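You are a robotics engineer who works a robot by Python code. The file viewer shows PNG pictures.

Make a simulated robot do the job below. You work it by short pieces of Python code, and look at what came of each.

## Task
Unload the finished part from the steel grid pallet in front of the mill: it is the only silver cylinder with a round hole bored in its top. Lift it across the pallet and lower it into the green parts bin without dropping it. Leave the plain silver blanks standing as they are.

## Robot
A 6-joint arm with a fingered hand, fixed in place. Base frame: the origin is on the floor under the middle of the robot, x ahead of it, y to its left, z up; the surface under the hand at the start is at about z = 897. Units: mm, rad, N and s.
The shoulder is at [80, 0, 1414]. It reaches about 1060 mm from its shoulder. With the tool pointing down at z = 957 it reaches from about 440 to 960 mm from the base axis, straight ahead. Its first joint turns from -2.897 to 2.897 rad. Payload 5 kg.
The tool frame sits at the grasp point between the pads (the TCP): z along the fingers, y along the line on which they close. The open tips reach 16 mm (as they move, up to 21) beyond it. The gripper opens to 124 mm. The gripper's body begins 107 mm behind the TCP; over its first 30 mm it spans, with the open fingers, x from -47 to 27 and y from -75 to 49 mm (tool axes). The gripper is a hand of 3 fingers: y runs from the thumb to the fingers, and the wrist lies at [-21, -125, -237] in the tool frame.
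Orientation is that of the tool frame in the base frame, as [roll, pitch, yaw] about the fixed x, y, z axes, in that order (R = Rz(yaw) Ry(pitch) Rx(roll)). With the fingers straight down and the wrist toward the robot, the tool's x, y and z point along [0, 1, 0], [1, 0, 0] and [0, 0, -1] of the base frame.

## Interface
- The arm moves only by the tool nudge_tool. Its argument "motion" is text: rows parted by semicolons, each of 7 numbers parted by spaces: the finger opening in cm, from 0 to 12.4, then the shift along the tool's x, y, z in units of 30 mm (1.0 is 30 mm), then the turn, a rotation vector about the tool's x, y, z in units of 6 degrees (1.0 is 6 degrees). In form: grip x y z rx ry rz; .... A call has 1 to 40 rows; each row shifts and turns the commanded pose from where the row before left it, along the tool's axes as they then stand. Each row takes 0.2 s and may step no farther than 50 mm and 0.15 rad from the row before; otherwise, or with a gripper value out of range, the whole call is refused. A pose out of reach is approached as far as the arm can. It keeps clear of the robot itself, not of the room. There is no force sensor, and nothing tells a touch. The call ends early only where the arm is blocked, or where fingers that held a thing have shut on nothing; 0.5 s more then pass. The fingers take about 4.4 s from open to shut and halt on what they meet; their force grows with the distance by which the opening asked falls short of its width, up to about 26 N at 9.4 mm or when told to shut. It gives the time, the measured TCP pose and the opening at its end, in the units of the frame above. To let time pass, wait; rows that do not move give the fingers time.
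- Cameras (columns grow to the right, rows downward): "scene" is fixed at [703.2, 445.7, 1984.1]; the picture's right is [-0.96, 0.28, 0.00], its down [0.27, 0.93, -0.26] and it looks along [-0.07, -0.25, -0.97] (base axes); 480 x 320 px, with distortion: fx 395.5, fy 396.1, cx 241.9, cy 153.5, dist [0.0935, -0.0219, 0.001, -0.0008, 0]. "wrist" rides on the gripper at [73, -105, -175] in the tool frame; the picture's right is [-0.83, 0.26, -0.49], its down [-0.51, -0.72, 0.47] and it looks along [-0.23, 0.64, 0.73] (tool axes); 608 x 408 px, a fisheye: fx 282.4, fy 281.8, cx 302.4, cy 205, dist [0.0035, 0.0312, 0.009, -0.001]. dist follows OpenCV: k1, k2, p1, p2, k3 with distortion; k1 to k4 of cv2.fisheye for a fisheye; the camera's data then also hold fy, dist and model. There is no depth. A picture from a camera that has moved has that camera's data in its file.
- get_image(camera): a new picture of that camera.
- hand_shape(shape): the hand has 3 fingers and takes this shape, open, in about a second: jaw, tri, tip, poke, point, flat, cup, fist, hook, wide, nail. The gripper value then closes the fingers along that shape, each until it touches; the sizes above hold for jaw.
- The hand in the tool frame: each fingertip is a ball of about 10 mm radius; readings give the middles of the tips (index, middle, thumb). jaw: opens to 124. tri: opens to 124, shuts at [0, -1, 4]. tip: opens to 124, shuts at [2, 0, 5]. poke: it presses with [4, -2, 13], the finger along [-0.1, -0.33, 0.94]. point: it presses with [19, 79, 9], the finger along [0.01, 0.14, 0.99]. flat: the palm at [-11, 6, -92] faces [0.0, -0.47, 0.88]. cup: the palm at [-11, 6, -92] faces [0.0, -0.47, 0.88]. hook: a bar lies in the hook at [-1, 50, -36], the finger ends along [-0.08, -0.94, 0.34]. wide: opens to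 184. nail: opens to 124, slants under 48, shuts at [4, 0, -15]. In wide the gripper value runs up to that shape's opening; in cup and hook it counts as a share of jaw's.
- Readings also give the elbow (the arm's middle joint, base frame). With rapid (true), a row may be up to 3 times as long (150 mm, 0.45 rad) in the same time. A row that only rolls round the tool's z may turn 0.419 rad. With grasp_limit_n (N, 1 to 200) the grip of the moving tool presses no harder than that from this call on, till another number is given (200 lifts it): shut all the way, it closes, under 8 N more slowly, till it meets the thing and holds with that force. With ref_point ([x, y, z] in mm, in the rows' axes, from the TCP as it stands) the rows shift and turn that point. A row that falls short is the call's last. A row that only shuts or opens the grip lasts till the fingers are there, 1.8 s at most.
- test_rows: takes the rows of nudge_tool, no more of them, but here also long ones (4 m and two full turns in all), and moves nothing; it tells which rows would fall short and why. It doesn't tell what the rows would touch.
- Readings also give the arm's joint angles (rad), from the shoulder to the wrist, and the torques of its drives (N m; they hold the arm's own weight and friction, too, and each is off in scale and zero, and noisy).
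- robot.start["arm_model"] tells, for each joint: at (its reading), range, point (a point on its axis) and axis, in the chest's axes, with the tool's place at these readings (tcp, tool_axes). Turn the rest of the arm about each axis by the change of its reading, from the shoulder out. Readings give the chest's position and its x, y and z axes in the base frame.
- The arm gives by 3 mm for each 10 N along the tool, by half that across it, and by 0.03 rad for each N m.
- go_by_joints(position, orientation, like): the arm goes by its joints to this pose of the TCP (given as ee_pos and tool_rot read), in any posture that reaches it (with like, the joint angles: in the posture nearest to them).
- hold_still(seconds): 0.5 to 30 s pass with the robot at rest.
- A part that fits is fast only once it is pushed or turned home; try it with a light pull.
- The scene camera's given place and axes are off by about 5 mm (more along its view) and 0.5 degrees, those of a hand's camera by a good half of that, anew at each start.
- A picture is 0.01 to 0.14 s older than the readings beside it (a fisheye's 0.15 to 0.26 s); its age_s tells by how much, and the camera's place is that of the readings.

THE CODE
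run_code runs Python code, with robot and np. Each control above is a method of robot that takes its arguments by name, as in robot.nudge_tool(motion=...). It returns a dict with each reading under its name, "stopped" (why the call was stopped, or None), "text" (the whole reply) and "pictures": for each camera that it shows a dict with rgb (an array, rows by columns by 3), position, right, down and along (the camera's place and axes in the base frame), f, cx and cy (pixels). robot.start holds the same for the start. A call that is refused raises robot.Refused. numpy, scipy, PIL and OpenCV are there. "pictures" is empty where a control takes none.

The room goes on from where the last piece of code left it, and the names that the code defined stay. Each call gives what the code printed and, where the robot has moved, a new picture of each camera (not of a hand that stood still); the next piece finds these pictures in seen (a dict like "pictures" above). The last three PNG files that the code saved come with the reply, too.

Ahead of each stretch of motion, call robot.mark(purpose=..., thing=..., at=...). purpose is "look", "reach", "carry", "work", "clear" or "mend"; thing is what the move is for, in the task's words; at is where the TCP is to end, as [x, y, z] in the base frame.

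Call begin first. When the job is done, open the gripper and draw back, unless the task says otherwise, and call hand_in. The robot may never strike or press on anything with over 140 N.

Request:
begin()

```text
The code runs in /workdir/runs/start0.
time: 0.0
ee_pos: [772.6, -122.3, 1131.8]
tool_rot: [3.14, -0.001, 1.571]
gripper_width: 123.6
shape: jaw
fingertips: [[9.5, 71.2, 3.3], [-16.0, 72.7, 4.7], [0.2, -71.9, 2.2]]
joint angles: [0.248, 0.723, 0.0, 1.663, 0.15, -1.754, -0.171]
joint torques: [-1.56, 25.13, 1.85, 12.45, 0.36, 0.87, 0.34]
elbow: [377.1, -75.2, 1127.7]
chest position: [-0.6, 0.2, 1413.7]
chest axes: [[1.0, 0.0, 0.0], [0.0, 1.0, 0.0], [0.0, 0.0, 1.0]]
at 0 s; pictures: scene, wrist
```

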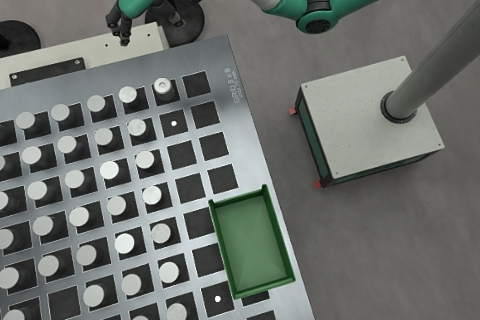

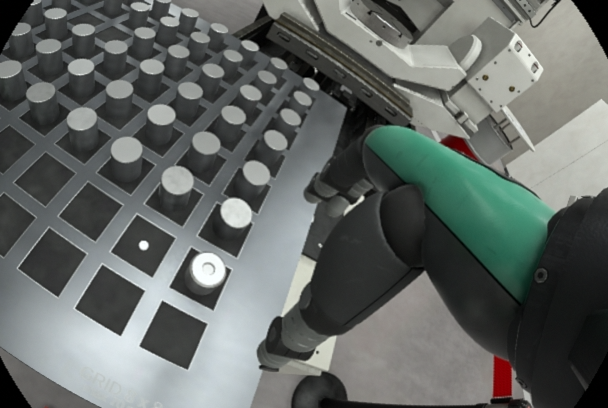

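```python
import cv2
from PIL import Image
print({k:v for k,v in robot.start.items() if k not in('pictures',)})
P=robot.start['pictures']
for k,p in P.items():
    print(k,{a:b for a,b in p.items() if a!='rgb'})
Image.fromarray(P['scene']['rgb']).resize((1440,960),Image.BICUBIC).save('s.png')
Image.fromarray(P['wrist']['rgb']).resize((1520,1020),Image.BICUBIC).save('w.png')
```

```text
{'stopped': None, 'text': 'time: 0.0\nee_pos: [772.6, -122.3, 1131.8]\ntool_rot: [3.14, -0.001, 1.571]\ngripper_width: 123.6\nshape: jaw\nfingertips: [[9.5, 71.2, 3.3], [-16.0, 72.7, 4.7], [0.2, -71.9, 2.2]]\njoint angles: [0.248, 0.723, 0.0, 1.663, 0.15, -1.754, -0.171]\njoint torques: [-1.56, 25.13, 1.85, 12.45, 0.36, 0.87, 0.34]\nelbow: [377.1, -75.2, 1127.7]\nchest position: [-0.6, 0.2, 1413.7]\nchest axes: [[1.0, 0.0, 0.0], [0.0, 1.0, 0.0], [0.0, 0.0, 1.0]]', 'time': 0.0, 'ee_pos': [772.6, -122.3, 1131.8], 'tool_rot': [3.14, -0.001, 1.571], 'gripper_width': 123.6, 'shape': 'jaw', 'fingertips': [[9.5, 71.2, 3.3], [-16.0, 72.7, 4.7], [0.2, -71.9, 2.2]], 'joint angles': [0.248, 0.723, 0.0, 1.663, 0.15, -1.754, -0.171], 'joint torques': [-1.56, 25.13, 1.85, 12.45, 0.36, 0.87, 0.34], 'elbow': [377.1, -75.2, 1127.7], 'chest position': [-0.6, 0.2, 1413.7], 'chest axes': [[1.0, 0.0, 0.0], [0.0, 1.0, 0.0], [0.0, 0.0, 1.0]], 'arm_model': {'at': [0.24784, 0.72309, 0.0, 1.66417, 0.15062, -1.75406, -0.17122], 'range': [[-2.86234, 2.86234], [-1.15192, 2.16421], [0.0, 0.0], [0.03491, 2.56563], [-2.86234, 2.86234], [-2.00713, 0.95993], [-3.00197, 3.00197]], 'point': [[79.9, 0.0, 106.9], [80.0, 0.0, 0.2], [159.8, -20.2, -93.2], [375.0, -74.6, -284.7], [481.1, -101.5, -226.1], [647.3, -143.5, -43.7], [689.4, -143.5, -99.6]], 'axis': [[0.0, 0.0, -1.0], [-0.2453, -0.9694, 0.0], [0.0, 0.0, 0.0], [-0.2453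, -0.9694, 0.0], [0.6639, -0.168, 0.7287], [-0.1365, -0.9853, -0.1028], [0.602, -0.0001, -0.7985]], 'slides': [False, False, False, False, False, False, False], 'tcp': [772.1, -122.2, -281.2], 'tool_axes': [[0.0004, 1.0, 0.0002], [1.0, -0.0004, 0.0002], [0.0002, 0.0002, -1.0]]}}
scene {'position': array([ 703.2,  445.7, 1984.1]), 'right': array([-0.9608,  0.2772,  0.    ]), 'down': array([ 0.2678,  0.928 , -0.259 ]), 'along': array([-0.0718, -0.2489, -0.9659]), 'f': 395.5, 'cx': 241.9, 'cy': 153.5, 'fy': 396.1, 'dist': array([ 0.0935, -0.0219,  0.001 , -0.0008,  0.    ]), 'model': 'radial', 'age_s': 0.04}
wrist {'position': array([ 667. ,  -49.4, 1305.7]), 'right': array([ 0.2622, -0.8302,  0.4921]), 'down': array([-0.7212, -0.5074, -0.4717]), 'along': array([ 0.6412, -0.2312, -0.7317]), 'f': 282.4, 'cx': 302.4, 'cy': 205.0, 'fy': 281.8, 'dist': array([ 0.0035,  0.0312,  0.009 , -0.001 ]), 'model': 'fisheye', 'age_s': 0.2}
at 0 s; pictures: s.png, w.png
```

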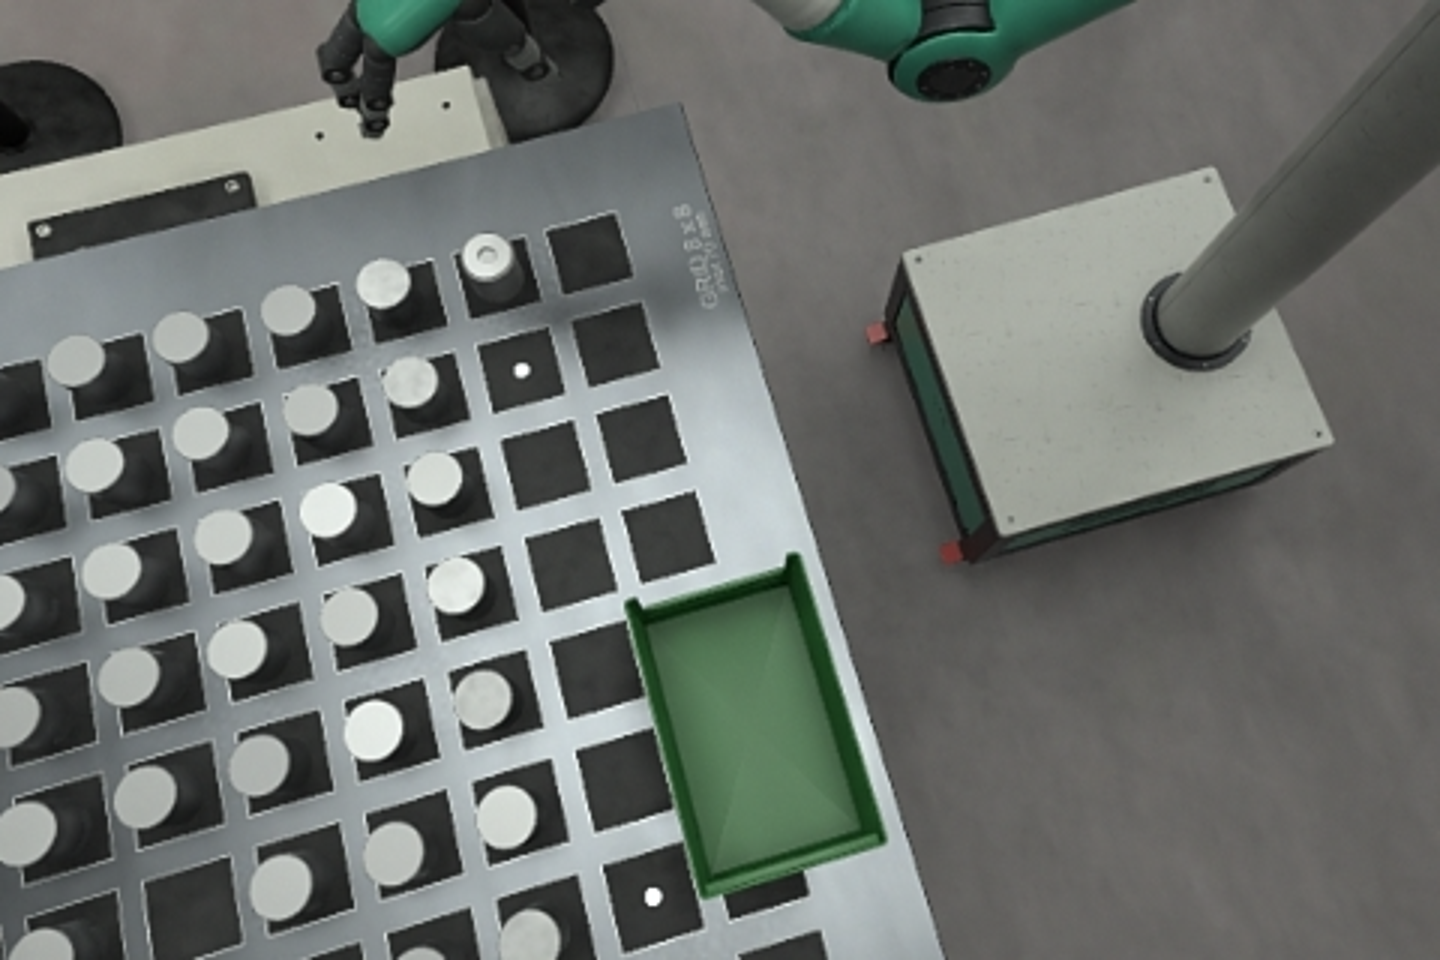

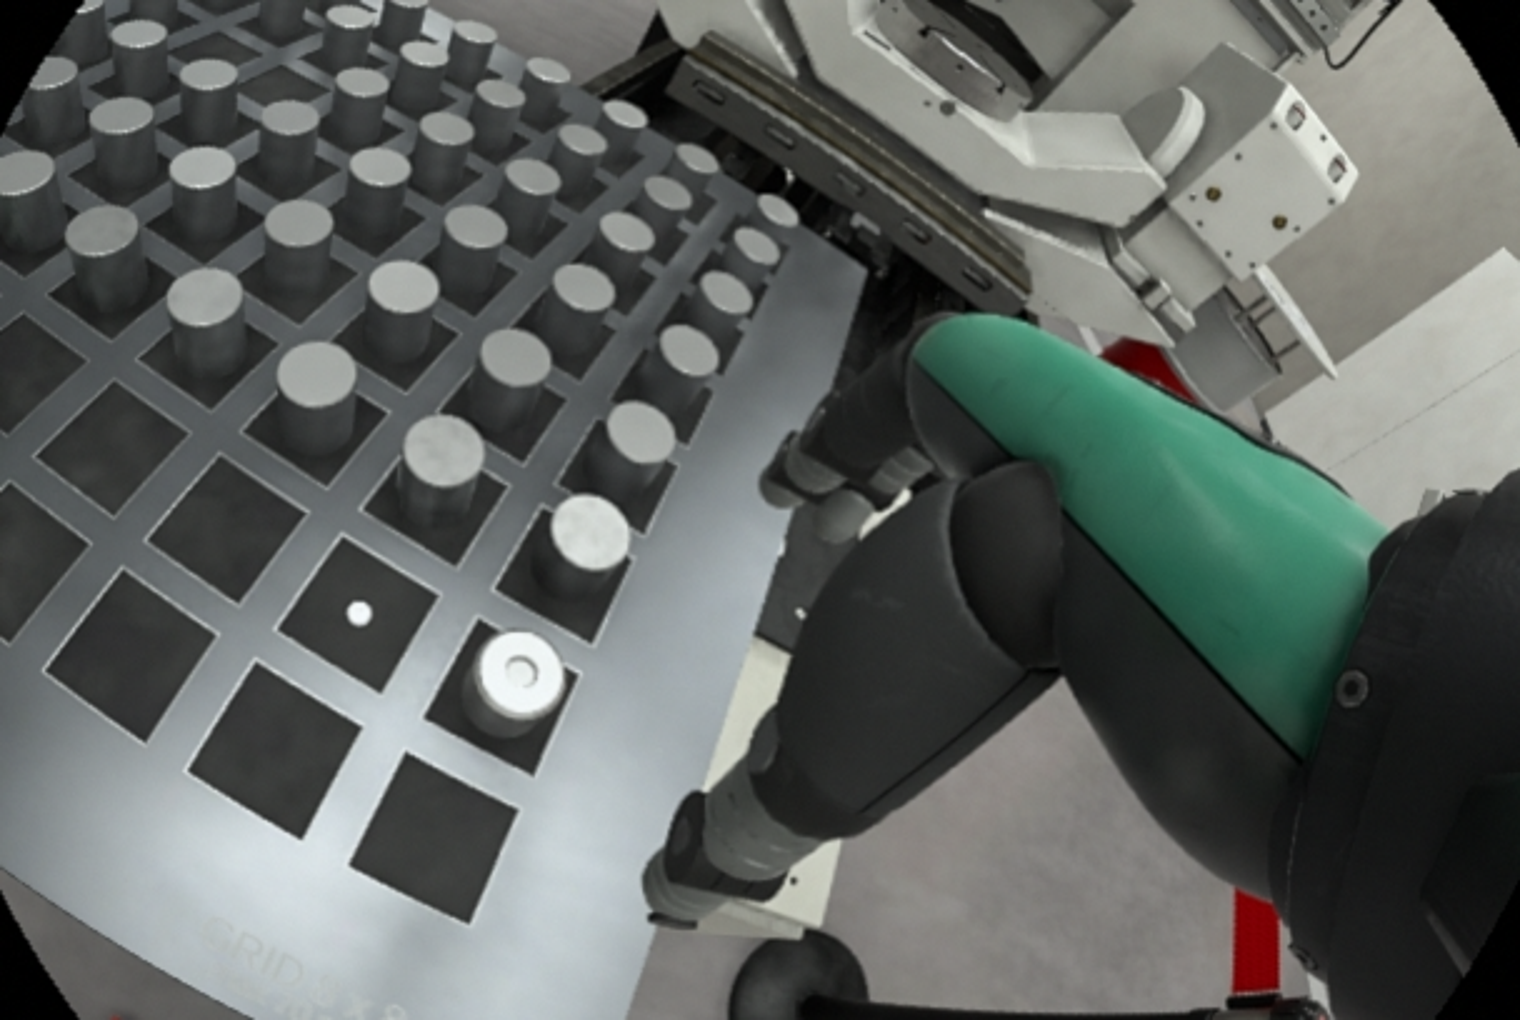

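```python
from scipy.spatial.transform import Rotation as Rot
np.set_printoptions(precision=2,suppress=True)
def K(p): return np.array([[p['f'],0,p['cx']],[0,p['fy'],p['cy']],[0,0,1.]])
def RC(p): return np.array([p['right'],p['down'],p['along']]).T
def ray(p,uv):
    uv=np.array(uv,float).reshape(1,1,2)
    if p['model']=='fisheye': n=cv2.fisheye.undistortPoints(uv,K(p),np.array(p['dist'],float))
    else: n=cv2.undistortPoints(uv,K(p),np.array(p['dist'],float))
    d=RC(p)@np.array([*n.ravel(),1.]); return np.array(p['position'],float),d/np.linalg.norm(d)
def proj(p,X):
    X=np.atleast_2d(X).astype(float); c=(X-p['position'])@RC(p)
    if p['model']=='fisheye': uv,_=cv2.fisheye.projectPoints(c.reshape(-1,1,3),np.zeros(3),np.zeros(3),K(p),np.array(p['dist'],float))
    else: uv,_=cv2.projectPoints(c.reshape(-1,1,3),np.zeros(3),np.zeros(3),K(p),np.array(p['dist'],float))
    return uv.reshape(-1,2)
def onz(p,uv,z):
    o,d=ray(p,uv); return o+d*(z-o[2])/d[2]
def tri(*rs):
    A=np.zeros((3,3));b=np.zeros(3)
    for o,d in rs:
        M=np.eye(3)-np.outer(d,d);A+=M;b+=M@o
    X=np.linalg.solve(A,b)
    return X,[round(float(np.linalg.norm(np.cross(X-o,d))),1) for o,d in rs]
def crop(p,x0,y0,x1,y1,s,name,gamma=1):
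    im=p['rgb'][y0:y1,x0:x1]
    im=(255*(im/255.)**gamma).astype(np.uint8)
    im=cv2.resize(im,None,fx=s,fy=s,interpolation=cv2.INTER_CUBIC)
    Image.fromarray(im).save(name)
S=P['scene'];W=P['wrist']
s3=lambda u,v:((u+.5)/3-.5,(v+.5)/3-.5)
w25=lambda u,v:((u+.5)/2.5-.5,(v+.5)/2.5-.5)
pairs={'part':((486,254),(520,672)),'blank1':((382,284),(590,531)),'blank2':((288,310),(641,432)),'b21':((410,382),(443,451)),'dot':((521,370),(358,613)),
'c1':((616,211),(471,924)),'c2':((634,277),(349,864)),'c3':((561,296),(407,752)),'c4':((545,230),(519,808)),
'd1':((643,303),(303,839)),'d2':((661,371),(188,770)),'d3':((587,389),(256,661)),'d4':((571,321),(362,727)),
'e1':((671,394),(146,742)),'e2':((687,464),(45,669))}
for k,(a,b) in pairs.items():
    print(k,*tri(ray(S,s3(*a)),ray(W,w25(*b))), onz(S,s3(*a),897),onz(W,w25(*b),897))
crop(S,110,60,230,140,10,'a.png')
crop(W,130,180,290,340,7,'b.png',.7)
crop(S,190,170,320,310,8,'c.png',.7)
```

```text
part [787.76 -67.06 973.45] [2.3, 2.3] [ 792.11 -104.17  897.  ] [818.15 -72.62 897.  ]
blank1 [884.78 -65.87 968.23] [1.4, 1.4] [ 896.49 -100.47  897.  ] [932.24 -70.46 897.  ]
blank2 [970.54 -63.87 967.15] [0.9, 0.9] [988.34 -98.05 897.  ] [1034.52  -67.7   897.  ]
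b21 [882.58  30.67 962.59] [2.1, 2.1] [892.24   5.6  897.  ] [926.29  44.79 897.  ]
dot [789.88  27.28 912.86] [3.6, 3.6] [787.79  22.78 897.  ] [798.5  29.1 897. ]
c1 [ 664.4  -102.82  920.93] [6.5, 6.5] [ 656.91 -114.12  897.  ] [ 671.13 -107.14  897.  ]
c2 [664.93 -35.09 911.11] [6.3, 6.3] [658.07 -40.71 897.  ] [671.34 -35.28 897.  ]
c3 [735.18 -35.15 913.12] [3.7, 3.7] [732.08 -40.95 897.  ] [741.75 -35.73 897.  ]
c4 [733.25 -99.99 927.42] [4.4, 4.4] [ 730.01 -113.43  897.  ] [ 743.06 -106.04  897.  ]
d1 [664.13  -8.22 907.17] [7.0, 7.0] [656.71 -11.79 897.  ] [671.22  -7.89 897.  ]
d2 [664.62  62.4  902.35] [6.1, 6.1] [658.36  60.96 897.  ] [670.7   63.38 897.  ]
d3 [735.37  61.74 908.12] [4.2, 4.2] [731.58  58.95 897.  ] [741.55  63.94 897.  ]
d4 [733.46  -7.46 914.03] [5.0, 5.0] [729.14 -12.92 897.  ] [741.4   -7.04 897.  ]
e1 [663.12  88.6  906.03] [7.5, 7.5] [655.28  86.15 897.  ] [670.63  91.07 897.  ]
e2 [664.98 159.25 904.81] [5.5, 5.5] [659.22 157.49 897.  ] [670.49 162.9  897.  ]
at 0 s; pictures: a.png, b.png, c.png
```

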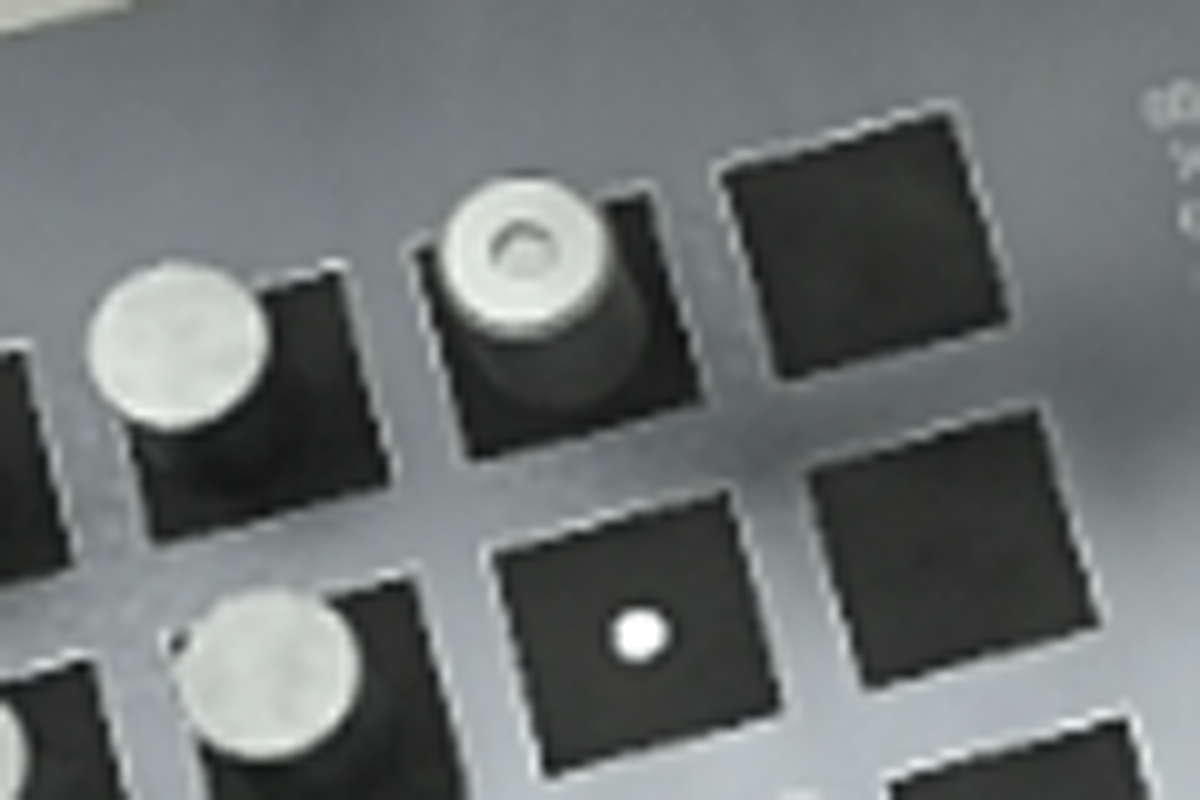

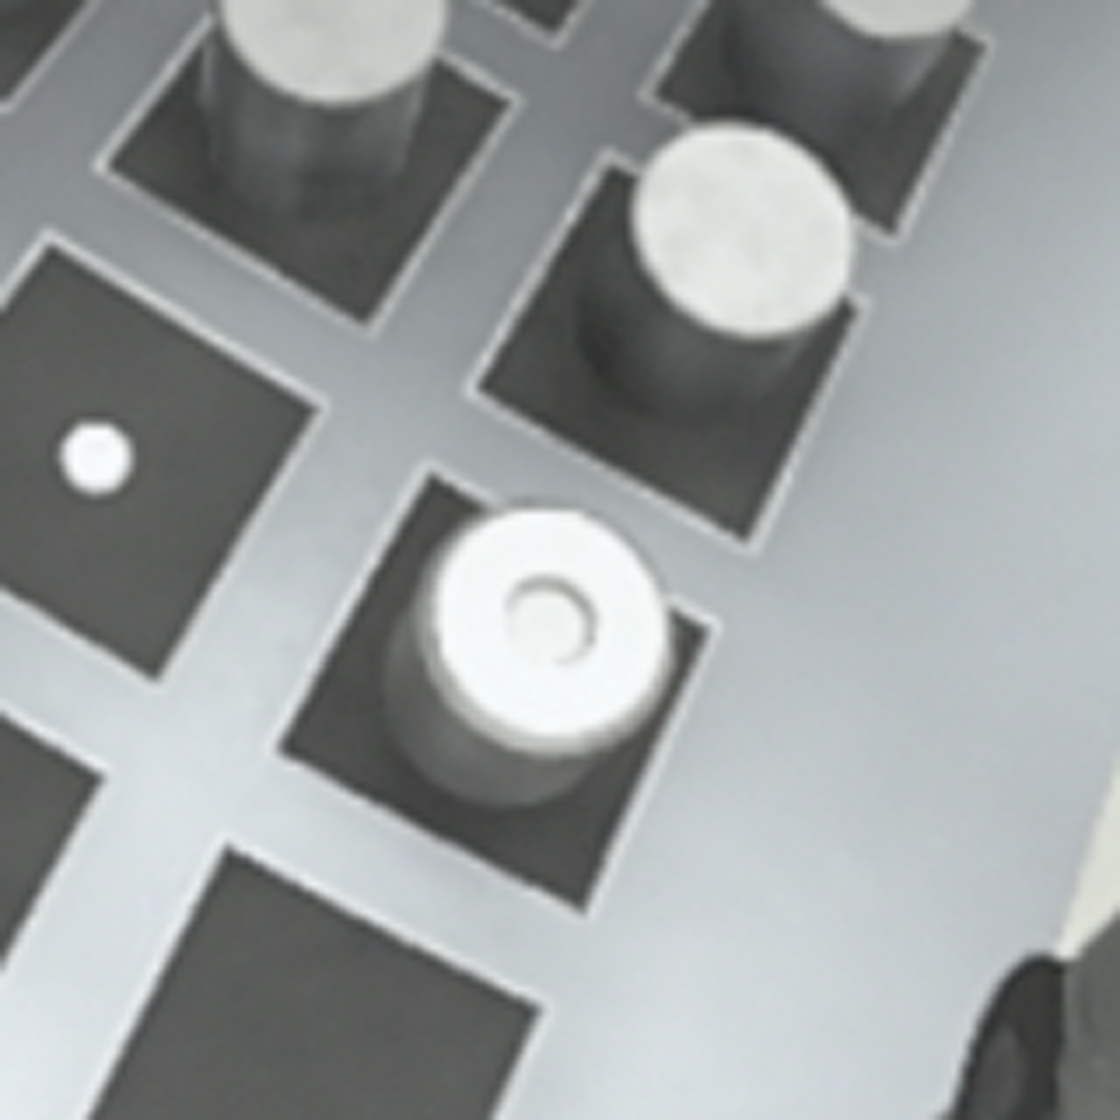

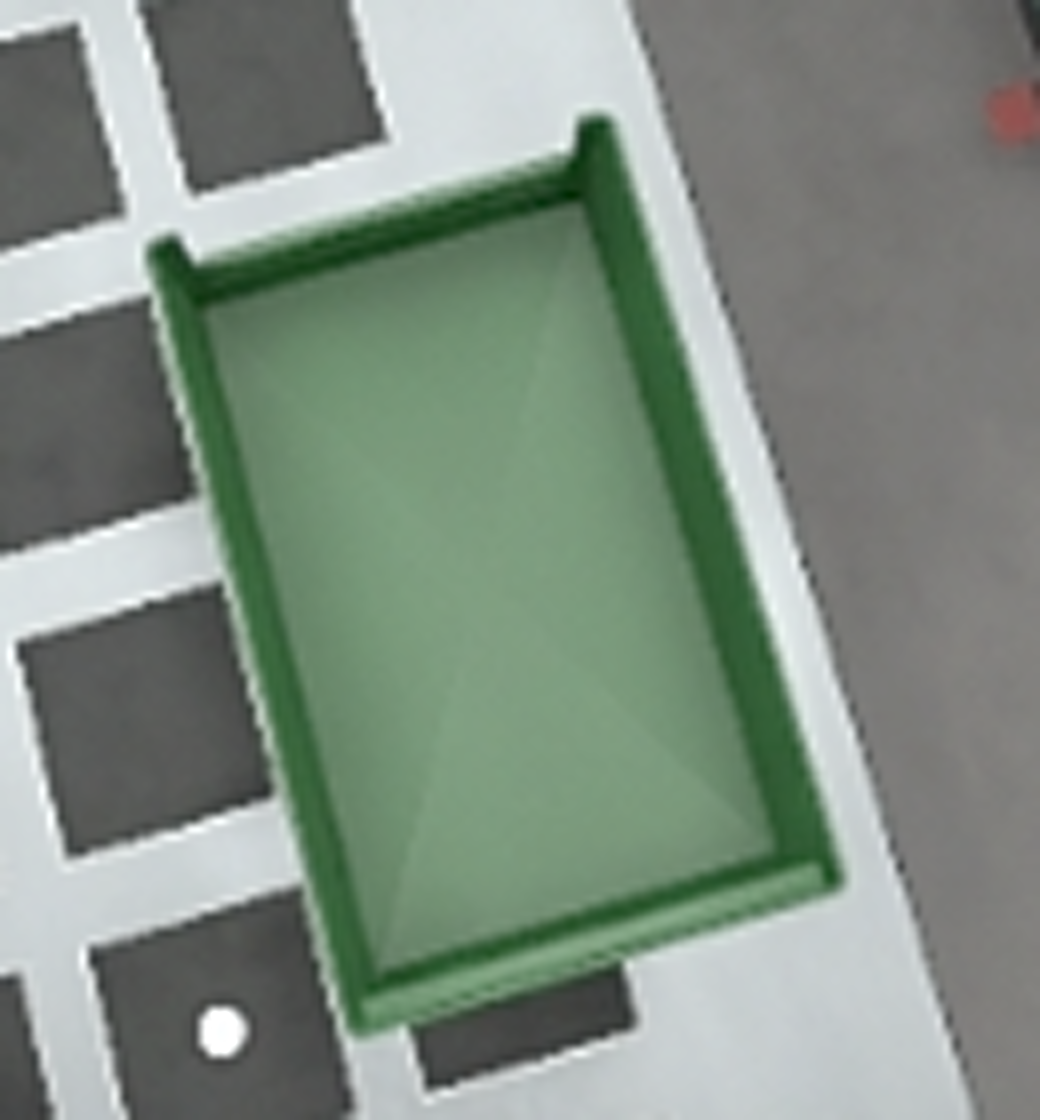

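```python
from scipy.optimize import least_squares
from scipy.ndimage import map_coordinates
def ortho(p,x0,x1,y0,y1,z,s):
    # picture: columns = -y , rows = -x (as seen from robot, above)
    xs=np.arange(x1,x0,-1/s); ys=np.arange(y1,y0,-1/s)
    X,Y=np.meshgrid(xs,ys,indexing='ij')
    uv=proj(p,np.c_[X.ravel(),Y.ravel(),np.full(X.size,z)]).astype(np.float32).reshape(*X.shape,2)
    return cv2.remap(p['rgb'],uv[...,0],uv[...,1],cv2.INTER_CUBIC)
def gridlines(im,x1,y1,s,step=100):
    im=im.copy()
    for x in range(0,1600,step):
        r=int((x1-x)*s)
        if 0<=r<im.shape[0]: cv2.line(im,(0,r),(im.shape[1],r),(255,0,0),1);cv2.putText(im,str(x),(2,r-2),0,.5,(255,255,0))
    for y in range(-500,900,step):
        c=int((y1-y)*s)
        if 0<=c<im.shape[1]: cv2.line(im,(c,0),(c,im.shape[0]),(255,0,0),1);cv2.putText(im,str(y),(c+2,14),0,.5,(255,255,0))
    return im
def avg(cam,n=6):
    ps=[robot.get_image(camera=cam)['pictures'][cam] for _ in range(n)]
    p=dict(ps[-1]); p['rgb']=np.mean([q['rgb'] for q in ps],0).round().astype(np.uint8); return p
S0=avg('scene');W0=avg('wrist')
print(W0['position'],W0['along'])
Image.fromarray(gridlines(ortho(S0,550,1250,-220,650,897,1.4),1250,650,1.4)).save('a.png')
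Image.fromarray(gridlines(ortho(W0,550,1250,-220,650,897,1.4),1250,650,1.4)).save('b.png')
```

```text
[ 667.   -49.4 1305.7] [ 0.64 -0.23 -0.73]
at 0 s; pictures: a.png, b.png
```

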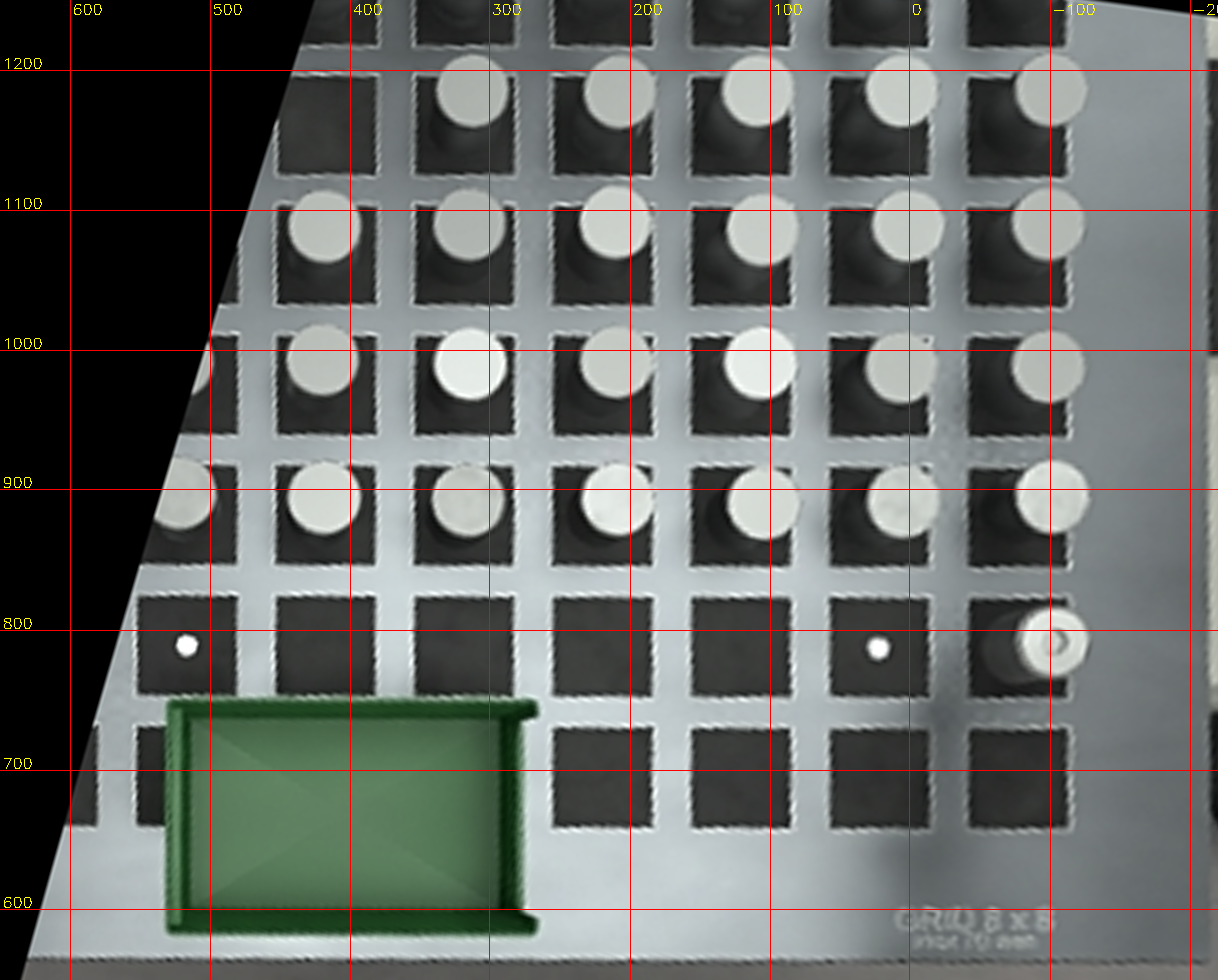

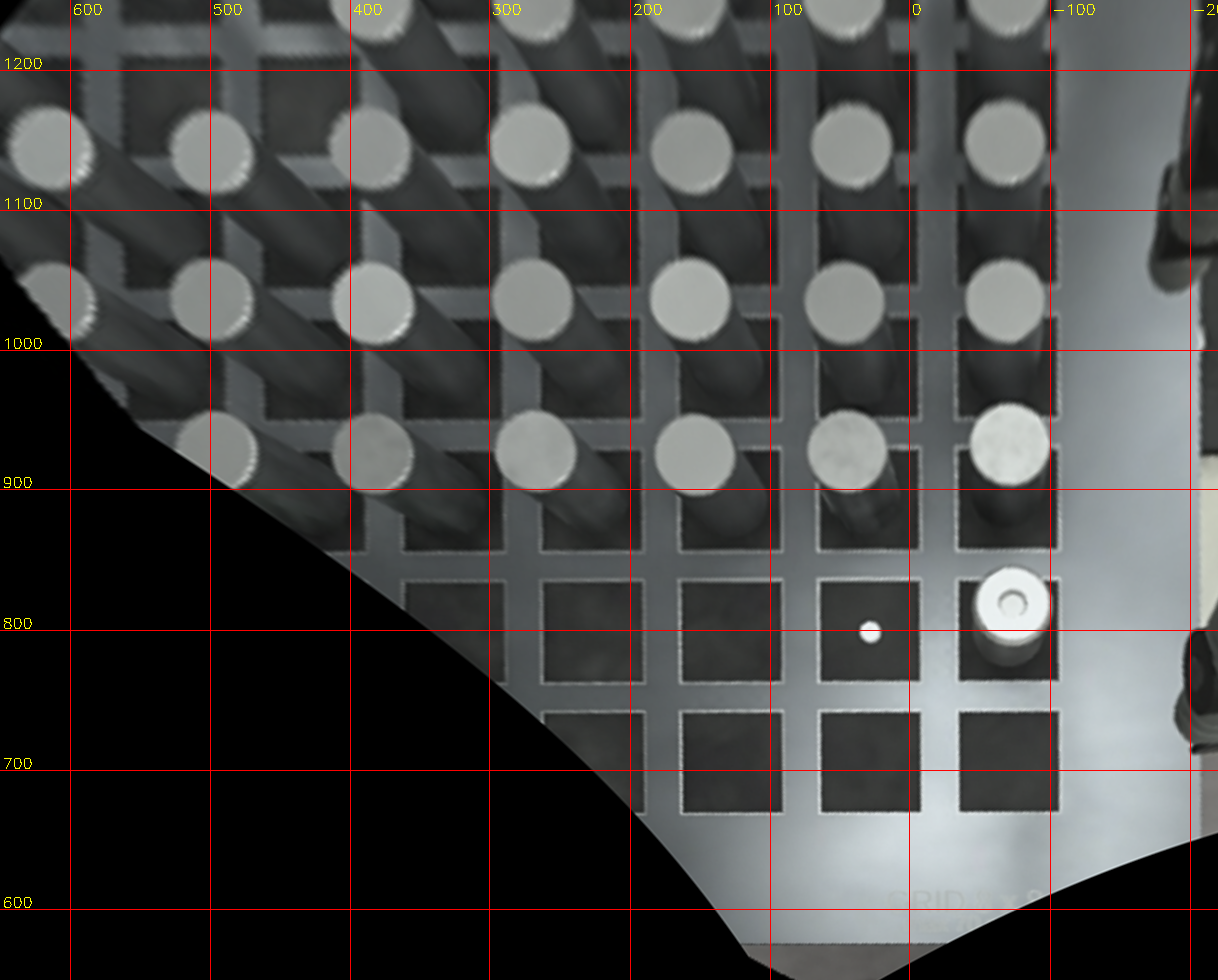

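```python
from scipy import ndimage as ndi
def blob(p,xy,z,dark,half=48,s=3):
    x,y=xy; im=ortho(p,x-half,x+half,y-half,y+half,z,s).astype(float).mean(2)
    n=im.shape[0]; c=n//2
    if dark:
        # 4 edges by gradient
        pr=im[:,c+10*s:c+24*s].mean(1)/2+im[:,c-24*s:c-10*s].mean(1)/2; pc=im[c+10*s:c+24*s].mean(0)/2+im[c-24*s:c-10*s].mean(0)/2
        out=[]
        for q in(pr,pc):
            g=ndi.gaussian_filter1d(q,3,order=1)
            a=np.argmin(g[:c-20*s]); b=c+20*s+np.argmax(g[c+20*s:]); out.append(((a+b)/2,(b-a)/s))
        return np.array([x+half-out[0][0]/s,y+half-out[1][0]/s,z]),(out[0][1],out[1][1])
    pts=[]
    for t in np.linspace(0,2*np.pi,60,endpoint=False):
        r=np.arange(16*s,36*s); v=map_coordinates(im,[c+r*np.cos(t),c+r*np.sin(t)],order=1)
        g=ndi.gaussian_filter1d(v,2,order=1); k=np.argmin(g); pts.append([c+r[k]*np.cos(t),c+r[k]*np.sin(t)])
    pts=np.array(pts)
    f=least_squares(lambda q:np.hypot(*(pts-q[:2]).T)-q[2],[c,c,25*s],loss='cauchy').x
    return np.array([x+half-f[0]/s,y+half-f[1]/s,z]),2*f[2]/s
o2=lambda u,v:(1250-v/1.4,650-u/1.4)
obs=[]
for i,j in [(0,0),(0,1),(0,2),(0,3),(1,1),(1,2),(1,3),(1,4),(1,5),(1,6),(5,5)]:
    X,sz=blob(S0,(694+93.3*i,-77+99*j),897,True); obs.append(('S','g',(i,j),proj(S0,X)[0])); print('S',i,j,X,np.array(sz))
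for i,j in [(0,0),(0,1),(0,2),(1,1),(1,2),(1,3),(5,5)]:
    X,sz=blob(W0,(706+93.4*i,-71+99.5*j),897,True); obs.append(('W','g',(i,j),proj(W0,X)[0])); print('W',i,j,X,np.array(sz))
tS=[(1053,642),(1052,496),(903,502),(763,504),(617,499),(468,500),(324,498),(1048,367),(900,367),(760,363),(616,362),(470,364),(322,360),(1048,224),(908,226),(762,230),(615,222),(469,225),(324,227)]
tW=[(1012,604),(1010,444),(847,450),(695,454),(535,450),(373,453),None,(1005,301),(844,302),(690,298),(532,299),(373,303),(211,299),(1005,143),(851,145),(691,152),(530,145),(370,147),(211,151)]
for k,(a,b) in enumerate(zip(tS,tW)):
    if b is None: continue
    X,d=blob(S0,o2(*a),897,False);Y,e=blob(W0,o2(*b),897,False)
    obs+= [('S','t',k,proj(S0,X)[0]),('W','t',k,proj(W0,Y)[0])]
    if k<3: print(k,X,d,Y,e)
def adj(p,q):
    R0=RC(p); R=R0@Rot.from_rotvec(q[3:]).as_matrix(); r=dict(p); r['position']=p['position']+R0@q[:3]
    r['right'],r['down'],r['along']=R.T; return r
cams={'S':S0,'W':W0}
def fit(obs,cams):
    ks=sorted({o[2] for o in obs if o[1]=='t'})
    t0=np.array([onz(S0,[o[3] for o in obs if o[:3]==('S','t',k)][0],960)[:2] for k in ks])
    def res(v):
        C={n:adj(c,v[:6] if n=='S' else v[6:12]) for n,c in cams.items()}
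        x0,y0,a,px,py,z,zt,zp=v[12:20]; T=v[20:].reshape(-1,2); r=[]
        for c,ty,k,uv in obs:
            if ty=='g': X=[x0+np.cos(a)*px*k[0]-np.sin(a)*py*k[1],y0+np.sin(a)*px*k[0]+np.cos(a)*py*k[1],z]
            else: X=[*T[ks.index(k)],zp if k==0 else zt]
            r+=list((proj(C[c],X)[0]-uv)/.25)
        r+=list(v[:6]/[4,4,7,.007,.007,.007])+list(v[6:12]/[2.2,2.2,3.5,.004,.004,.004])+[(z-897)/4]
        return np.array(r)
    f=least_squares(res,np.r_[np.zeros(12),703,-72,0,93,99,897,960,960,t0.ravel()],loss='soft_l1',x_scale='jac')
    sd=np.sqrt(np.diag(np.linalg.inv(f.jac.T@f.jac)))
    v=f.x
    print('rms',np.sqrt(np.mean(f.fun**2)),'S',v[:3],np.degrees(v[3:6]),'W',v[6:9],np.degrees(v[9:12]))
    print('grid',v[12:20],sd[12:20]);print('part',v[20:22],sd[20:22],'next',v[22:26]); return v
v=fit(obs,cams)
```

```text
S 0 0 [694. -77. 897.] [70.67 70.67]
S 0 1 [694.17  22.17 897.  ] [71. 71.]
S 0 2 [694.5  121.17 897.  ] [71. 71.]
S 0 3 [694.83 220.   897.  ] [71.   71.33]
S 1 1 [787.8   22.33 897.  ] [71.   70.67]
S 1 2 [787.97 120.83 897.  ] [70.67 71.  ]
S 1 3 [788.13 219.83 897.  ] [71. 71.]
S 1 4 [788.8  318.83 897.  ] [70.33 71.  ]
S 1 5 [789.13 417.83 897.  ] [70.33 71.  ]
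S 1 6 [789.3  516.83 897.  ] [70.67 71.  ]
S 5 5 [1160.5   416.83  897.  ] [70.   69.67]
W 0 0 [706.33 -70.5  897.  ] [71.33 71.  ]
W 0 1 [705.83  28.33 897.  ] [71. 71.]
W 0 2 [705.5 127.  897. ] [71.   70.67]
W 1 1 [799.57  28.83 897.  ] [71.   70.67]
W 1 2 [799.07 127.67 897.  ] [70.67 70.67]
W 1 3 [798.9  226.67 897.  ] [71.   70.33]
W 5 5 [1174.67  428.5   897.  ] [72.   71.33]
0 [ 792.35 -103.24  897.  ] 46.5379355847516 [818.95 -73.12 897.  ] 51.24976901930591
1 [ 895.51 -101.26  897.  ] 51.180788828636764 [932.85 -71.16 897.  ] 57.58205065879422
2 [891.93   5.06 897.  ] 50.949570635583136 [928.26  44.84 897.  ] 57.16625851006996
rms 0.2926933621744852 S [0.82 0.89 0.4 ] [-0.35 -0.39 -0.15] W [0.26 0.07 0.58] [-0.37 -0.26  0.11]
grid [703.59 -69.92   0.    93.19  98.71 897.59 948.92 949.52] [2.77 2.28 0.   0.65 0.64 3.25 3.02 3.5 ]
part [796.81 -69.75] [2.92 2.35] next [895.5  -68.26 891.89  32.53]
at 0 s; pictures: none, as the robot has not moved
```

```python
Sc=adj(S0,v[:6]);qW=v[6:12];qS=v[:6]
c8=lambda u,w:(190+(u+.5)/8-.5,170+(w+.5)/8-.5)
for n,uv in dict(f1=(203,308),f2=(582,205),f3=(777,850),f4=(372,980)).items(): print(n,onz(Sc,c8(*uv),901))
for n,uv in dict(t1=(146,243),t2=(610,112),t3=(846,886),t4=(354,1038)).items(): print(n,[onz(Sc,c8(*uv),z) for z in(940,960,980)])
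AM=robot.start['arm_model'];CH=np.array(robot.start['chest position'])
act=[0,1,3,4,5,6]
def fk(q):
    R=np.eye(3);t=np.zeros(3);pts=[]
    for i in range(7):
        p=np.array(AM['point'][i]);a=np.array(AM['axis'][i]);pts.append(R@p+t+CH)
        Ri=Rot.from_rotvec(a*(q[i]-AM['at'][i])).as_matrix(); t=R@(p-Ri@p)+t;R=R@Ri
    return R@np.array(AM['tcp'])+t+CH,R@np.array(AM['tool_axes']).T,pts
def Rt(h,tilt=0):
    # heading h of tool y (deg); tilt about the tool x
    return Rot.from_euler('z',h,degrees=True).as_matrix()@np.array([[0,1,0],[1,0,0],[0,0,-1.]])@Rot.from_euler('x',tilt,degrees=True).as_matrix()
rg=np.array(AM['range'])[act]
def ik(X,R,q0=None):
    q0=np.array(AM['at'] if q0 is None else q0)
    def full(x): q=np.zeros(7);q[act]=x;return q
    def r(x):
        p,Q,_=fk(full(x));return np.r_[p-X,300*Rot.from_matrix(Q@R.T).as_rotvec()]
    f=least_squares(r,q0[act],bounds=(rg[:,0],rg[:,1]));return full(f.x),np.linalg.norm(f.fun)
for X in([797,-70,930],[797,-70,1060],[672,405,1060],[672,405,935]):
    for h in(0,30,45,60,75,90):
        q,e=ik(np.array(X),Rt(h));pts=fk(q)[2];print(X,h,q,round(e,1),'elbow',pts[3].round(),'wr',pts[5].round())
```

```text
f1 [744.   299.79 901.  ]
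f2 [609.8  301.52 901.  ]
f3 [609.1 518.9 901. ]
f4 [745.93 521.01 901.  ]
t1 [array([755.16, 279.28, 940.  ]), array([754.15, 282.49, 960.  ]), array([753.15, 285.7 , 980.  ])]
t2 [array([595.24, 279.48, 940.  ]), array([597.3 , 282.69, 960.  ]), array([599.36, 285.89, 980.  ])]
t3 [array([595.06, 532.03, 940.  ]), array([597.12, 530.4 , 960.  ]), array([599.18, 528.76, 980.  ])]
t4 [array([754.11, 532.72, 940.  ]), array([753.13, 531.07, 960.  ]), array([752.14, 529.42, 980.  ])]
[797, -70, 930] 0 [ 0.15  0.52  0.    1.41  0.1  -1.29 -0.15] 0.0 elbow [ 318.  -37. 1074.] wr [ 672.  -91. 1168.]
[797, -70, 930] 30 [ 0.24  0.62  0.    1.24  0.44 -1.38 -0.74] 0.0 elbow [ 346.  -65. 1100.] wr [ 700. -151. 1168.]
[797, -70, 930] 45 [ 0.26  0.71  0.    1.09  0.55 -1.46 -1.02] 0.0 elbow [ 369.  -78. 1124.] wr [ 724. -173. 1168.]
[797, -70, 930] 60 [ 0.27  0.82  0.    0.88  0.62 -1.53 -1.29] 0.0 elbow [ 397.  -89. 1159.] wr [ 753. -189. 1168.]
[797, -70, 930] 75 [ 0.27  0.97  0.    0.58  0.65 -1.56 -1.59] 0.0 elbow [ 431.  -98. 1213.] wr [ 785. -196. 1168.]
[797, -70, 930] 90 [ 0.26  1.16  0.    0.2   0.62 -1.53 -1.9 ] 11.9 elbow [ 463. -101. 1286.] wr [ 803. -191. 1172.]
[797, -70, 1060] 0 [ 0.15  0.65  0.    1.57  0.09 -1.58 -0.12] 0.0 elbow [ 359.  -43. 1107.] wr [ 672.  -91. 1298.]
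[797, -70, 1060] 30 [ 0.24  0.73  0.    1.41  0.43 -1.64 -0.62] 0.0 elbow [ 378.  -72. 1132.] wr [ 700. -151. 1298.]
[797, -70, 1060] 45 [ 0.26  0.8   0.    1.27  0.55 -1.69 -0.87] 0.0 elbow [ 394.  -85. 1154.] wr [ 724. -173. 1298.]
[797, -70, 1060] 60 [ 0.27  0.89  0.    1.1   0.64 -1.76 -1.12] 0.0 elbow [ 414.  -94. 1184.] wr [ 753. -189. 1298.]
[797, -70, 1060] 75 [ 0.27  1.    0.    0.88  0.67 -1.82 -1.39] 0.0 elbow [ 436.  -99. 1222.] wr [ 785. -196. 1298.]
[797, -70, 1060] 90 [ 0.26  1.15  0.    0.58  0.65 -1.85 -1.68] 0.0 elbow [ 461. -100. 1279.] wr [ 818. -195. 1298.]
[672, 405, 1060] 0 [-0.69  0.66  0.    1.55 -0.39 -1.67  0.54] 0.0 elbow [ 300.  181. 1110.] wr [ 547.  384. 1298.]
[672, 405, 1060] 30 [-0.58  0.63  0.    1.6  -0.03 -1.59  0.04] 0.0 elbow [ 311.  152. 1103.] wr [ 575.  324. 1298.]
[672, 405, 1060] 45 [-0.53  0.65  0.    1.57  0.16 -1.59 -0.21] 0.0 elbow [ 324.  142. 1108.] wr [ 599.  302. 1298.]
[672, 405, 1060] 60 [-0.48  0.69  0.    1.49  0.33 -1.61 -0.46] 0.0 elbow [ 341.  136. 1119.] wr [ 628.  286. 1298.]
[672, 405, 1060] 75 [-0.45  0.75  0.    1.38  0.48 -1.66 -0.7 ] 0.0 elbow [ 360.  135. 1136.] wr [ 660.  279. 1298.]
[672, 405, 1060] 90 [-0.43  0.82  0.    1.24  0.59 -1.72 -0.95] 0.0 elbow [ 381.  138. 1160.] wr [ 693.  280. 1298.]
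[672, 405, 935] 0 [-0.69  0.54  0.    1.4  -0.4  -1.42  0.64] 0.0 elbow [ 270.  157. 1078.] wr [ 547.  384. 1173.]
[672, 405, 935] 30 [-0.58  0.51  0.    1.45 -0.03 -1.31  0.05] 0.0 elbow [ 277.  130. 1070.] wr [ 575.  324. 1173.]
[672, 405, 935] 45 [-0.53  0.53  0.    1.41  0.16 -1.32 -0.25] 0.0 elbow [ 290.  122. 1076.] wr [ 599.  302. 1173.]
[672, 405, 935] 60 [-0.48  0.57  0.    1.34  0.34 -1.36 -0.54] 0.0 elbow [ 309.  120. 1087.] wr [ 628.  286. 1173.]
[672, 405, 935] 75 [-0.45  0.64  0.    1.22  0.48 -1.42 -0.83] 0.0 elbow [ 332.  122. 1105.] wr [ 660.  279. 1173.]
[672, 405, 935] 90 [-0.43  0.73  0.    1.06  0.58 -1.5  -1.1 ] 0.0 elbow [ 359.  128. 1132.] wr [ 693.  280. 1173.]
at 0 s; pictures: none, as the robot has not moved
```

```python
cur={'p':np.array(robot.start['ee_pos']),'R':Rot.from_euler('xyz',robot.start['tool_rot']).as_matrix()}
def rows_from(poses,grips):
    p,R=cur['p'],cur['R'];out=[]
    for (q,Q),g in zip(poses,grips):
        d=R.T@(q-p)/30;r=np.degrees(Rot.from_matrix(R.T@Q).as_rotvec())/6
        out.append(' '.join(['%.2f'%g]+['%.4f'%a for a in(*d,*r)]));p,R=q,Q
    return '; '.join(out)
def line(p1,R1,n):
    p0,R0=cur['p'],cur['R'];rv=Rot.from_matrix(R0.T@R1).as_rotvec();o=[]
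    for k in range(1,n+1):
        s=k/n;s=3*s*s-2*s**3;o.append((p0+(np.array(p1)-p0)*s,R0@Rot.from_rotvec(rv*s).as_matrix()))
    return o
def go(poses,g,**kw):
    gs=[g]*len(poses) if np.isscalar(g) else g
    r=robot.nudge_tool(motion=rows_from(poses,gs),**kw)
    cur['p'],cur['R']=poses[-1];print(r['text'],'\nstopped:',r['stopped'],'cmd',cur['p']);return r
Rg=Rt(45);part=np.array([796.8,-69.8,949.5])
pre=np.r_[part[:2],1000]-Rg@np.array([-3,0,0])
ps=line(pre,Rg,10)
print(robot.test_rows(motion=rows_from(ps,[8.4]*10))['text'])
robot.mark(purpose='reach',thing='finished part (silver cylinder with the bored hole)',at=[float(a) for a in pre])
r=go(ps,8.4)
```

```text
every row is in reach
fingertips at the last pose, as now bent (base frame): [[838.0, -11.0, 996.0], [856.0, -28.0, 995.0], [743.0, -119.0, 999.0]]
time: 2.4
ee_pos: [795.1, -67.0, 1000.3]
tool_rot: [-3.141, -0.001, 2.354]
gripper_width: 85.7
shape: jaw
fingertips: [[8.4, 51.1, 5.1], [-16.2, 50.8, 4.9], [-1.2, -53.0, 4.6]]
joint angles: [0.26, 0.74, 0.0, 1.222, 0.548, -1.597, -0.927]
joint torques: [-1.24, 26.47, 2.22, 15.11, 0.96, 0.51, 0.43]
elbow: [378.4, -79.2, 1132.0]
joints allow a turn about the tool's z of: [2.793, -0.698]
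chest position: [-0.7, 0.2, 1413.7]
chest axes: [[1.0, 0.0, 0.0], [0.0, 1.0, 0.0], [0.0, 0.0, 1.0]] 
stopped: None cmd [ 794.68  -67.68 1000.  ]
at 2 s; pictures: scene, wrist
```

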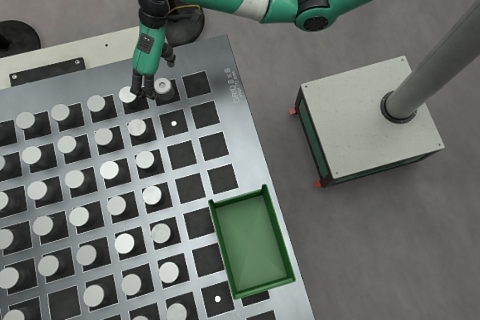

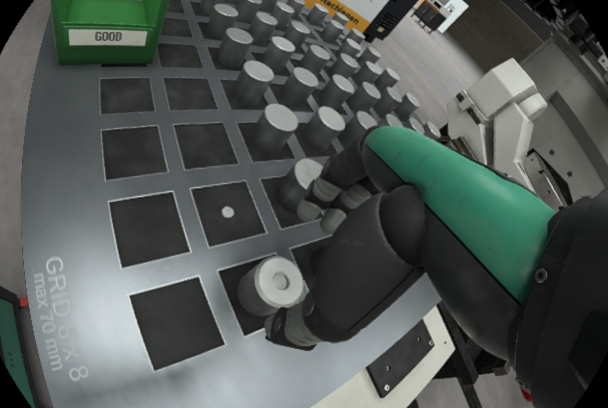

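```python
W1=avg('wrist');S1=avg('scene');W1c=adj(W1,qW)
cams['W1']=W1;obs2=list(obs)
for i,j in [(0,0),(0,1),(0,2),(0,3),(1,1),(1,2),(1,3)]:
    X,sz=blob(W1c,(703.6+93.2*i,-70+98.7*j),897.6,True); obs2.append(('W1','g',(i,j),proj(W1c,X)[0])); print(i,j,X,np.array(sz))
ks=sorted({o[2] for o in obs if o[1]=='t'});T=v[20:].reshape(-1,2)
for k in(0,3,4,5,9,10,11):
    X,d=blob(W1c,T[ks.index(k)],949.2,False);print(k,T[ks.index(k)],X,d);obs2.append(('W1','t',k,proj(W1c,X)[0]))
v2=fit(obs2,cams);qW=v2[6:12];qS=v2[:6];W1c=adj(W1,qW);Sc=adj(S0,qS)
Image.fromarray(gridlines(ortho(W1c,720,920,-150,70,v2[19],4),920,70,4,50)).save('a.png')
crop(W1,40,0,200,100,8,'b.png',.7)
crop(W1,200,150,400,370,5,'c.png',.7)
```

```text
0 0 [702.43 -70.5  897.6 ] [71. 71.]
0 1 [701.77  28.2  897.6 ] [71. 71.]
0 2 [701.27 127.23 897.6 ] [70.67 71.  ]
0 3 [700.93 226.1  897.6 ] [70.67 70.67]
1 1 [794.97  28.87 897.6 ] [70.33 71.  ]
1 2 [794.63 127.9  897.6 ] [70.33 71.  ]
1 3 [794.13 226.6  897.6 ] [70.67 70.33]
0 [796.81 -69.75] [794.  -70.5 949.2] 48.77105719762304
3 [889.97 127.36] [887.15 127.27 949.2 ] 50.15036799580653
4 [892.41 226.43] [889.67 226.11 949.2 ] 51.127849331692495
5 [891.52 328.13] [887.91 327.82 949.2 ] 50.63001250060237
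9 [985.7  129.64] [982.54 130.26 949.2 ] 50.65671380470311
10 [985.96 227.68] [982.82 228.19 949.2 ] 49.64529405778466
11 [984.45 326.88] [980.5  327.01 949.2 ] 49.97621910164241
rms 0.6008940140641769 S [ 1.4  -1.33  1.48] [-0.31 -0.42 -0.1 ] W [2.12 2.43 0.48] [-0.4  -0.21  0.17]
grid [702.75 -73.03   0.    93.21  98.73 897.68 948.91 947.07] [0.38 0.45 0.   0.32 0.35 2.73 2.72 3.13]
part [796.29 -73.2 ] [0.83 0.58] next [894.32 -71.34 890.83  29.46]
at 2 s; pictures: a.png, b.png, c.png
```

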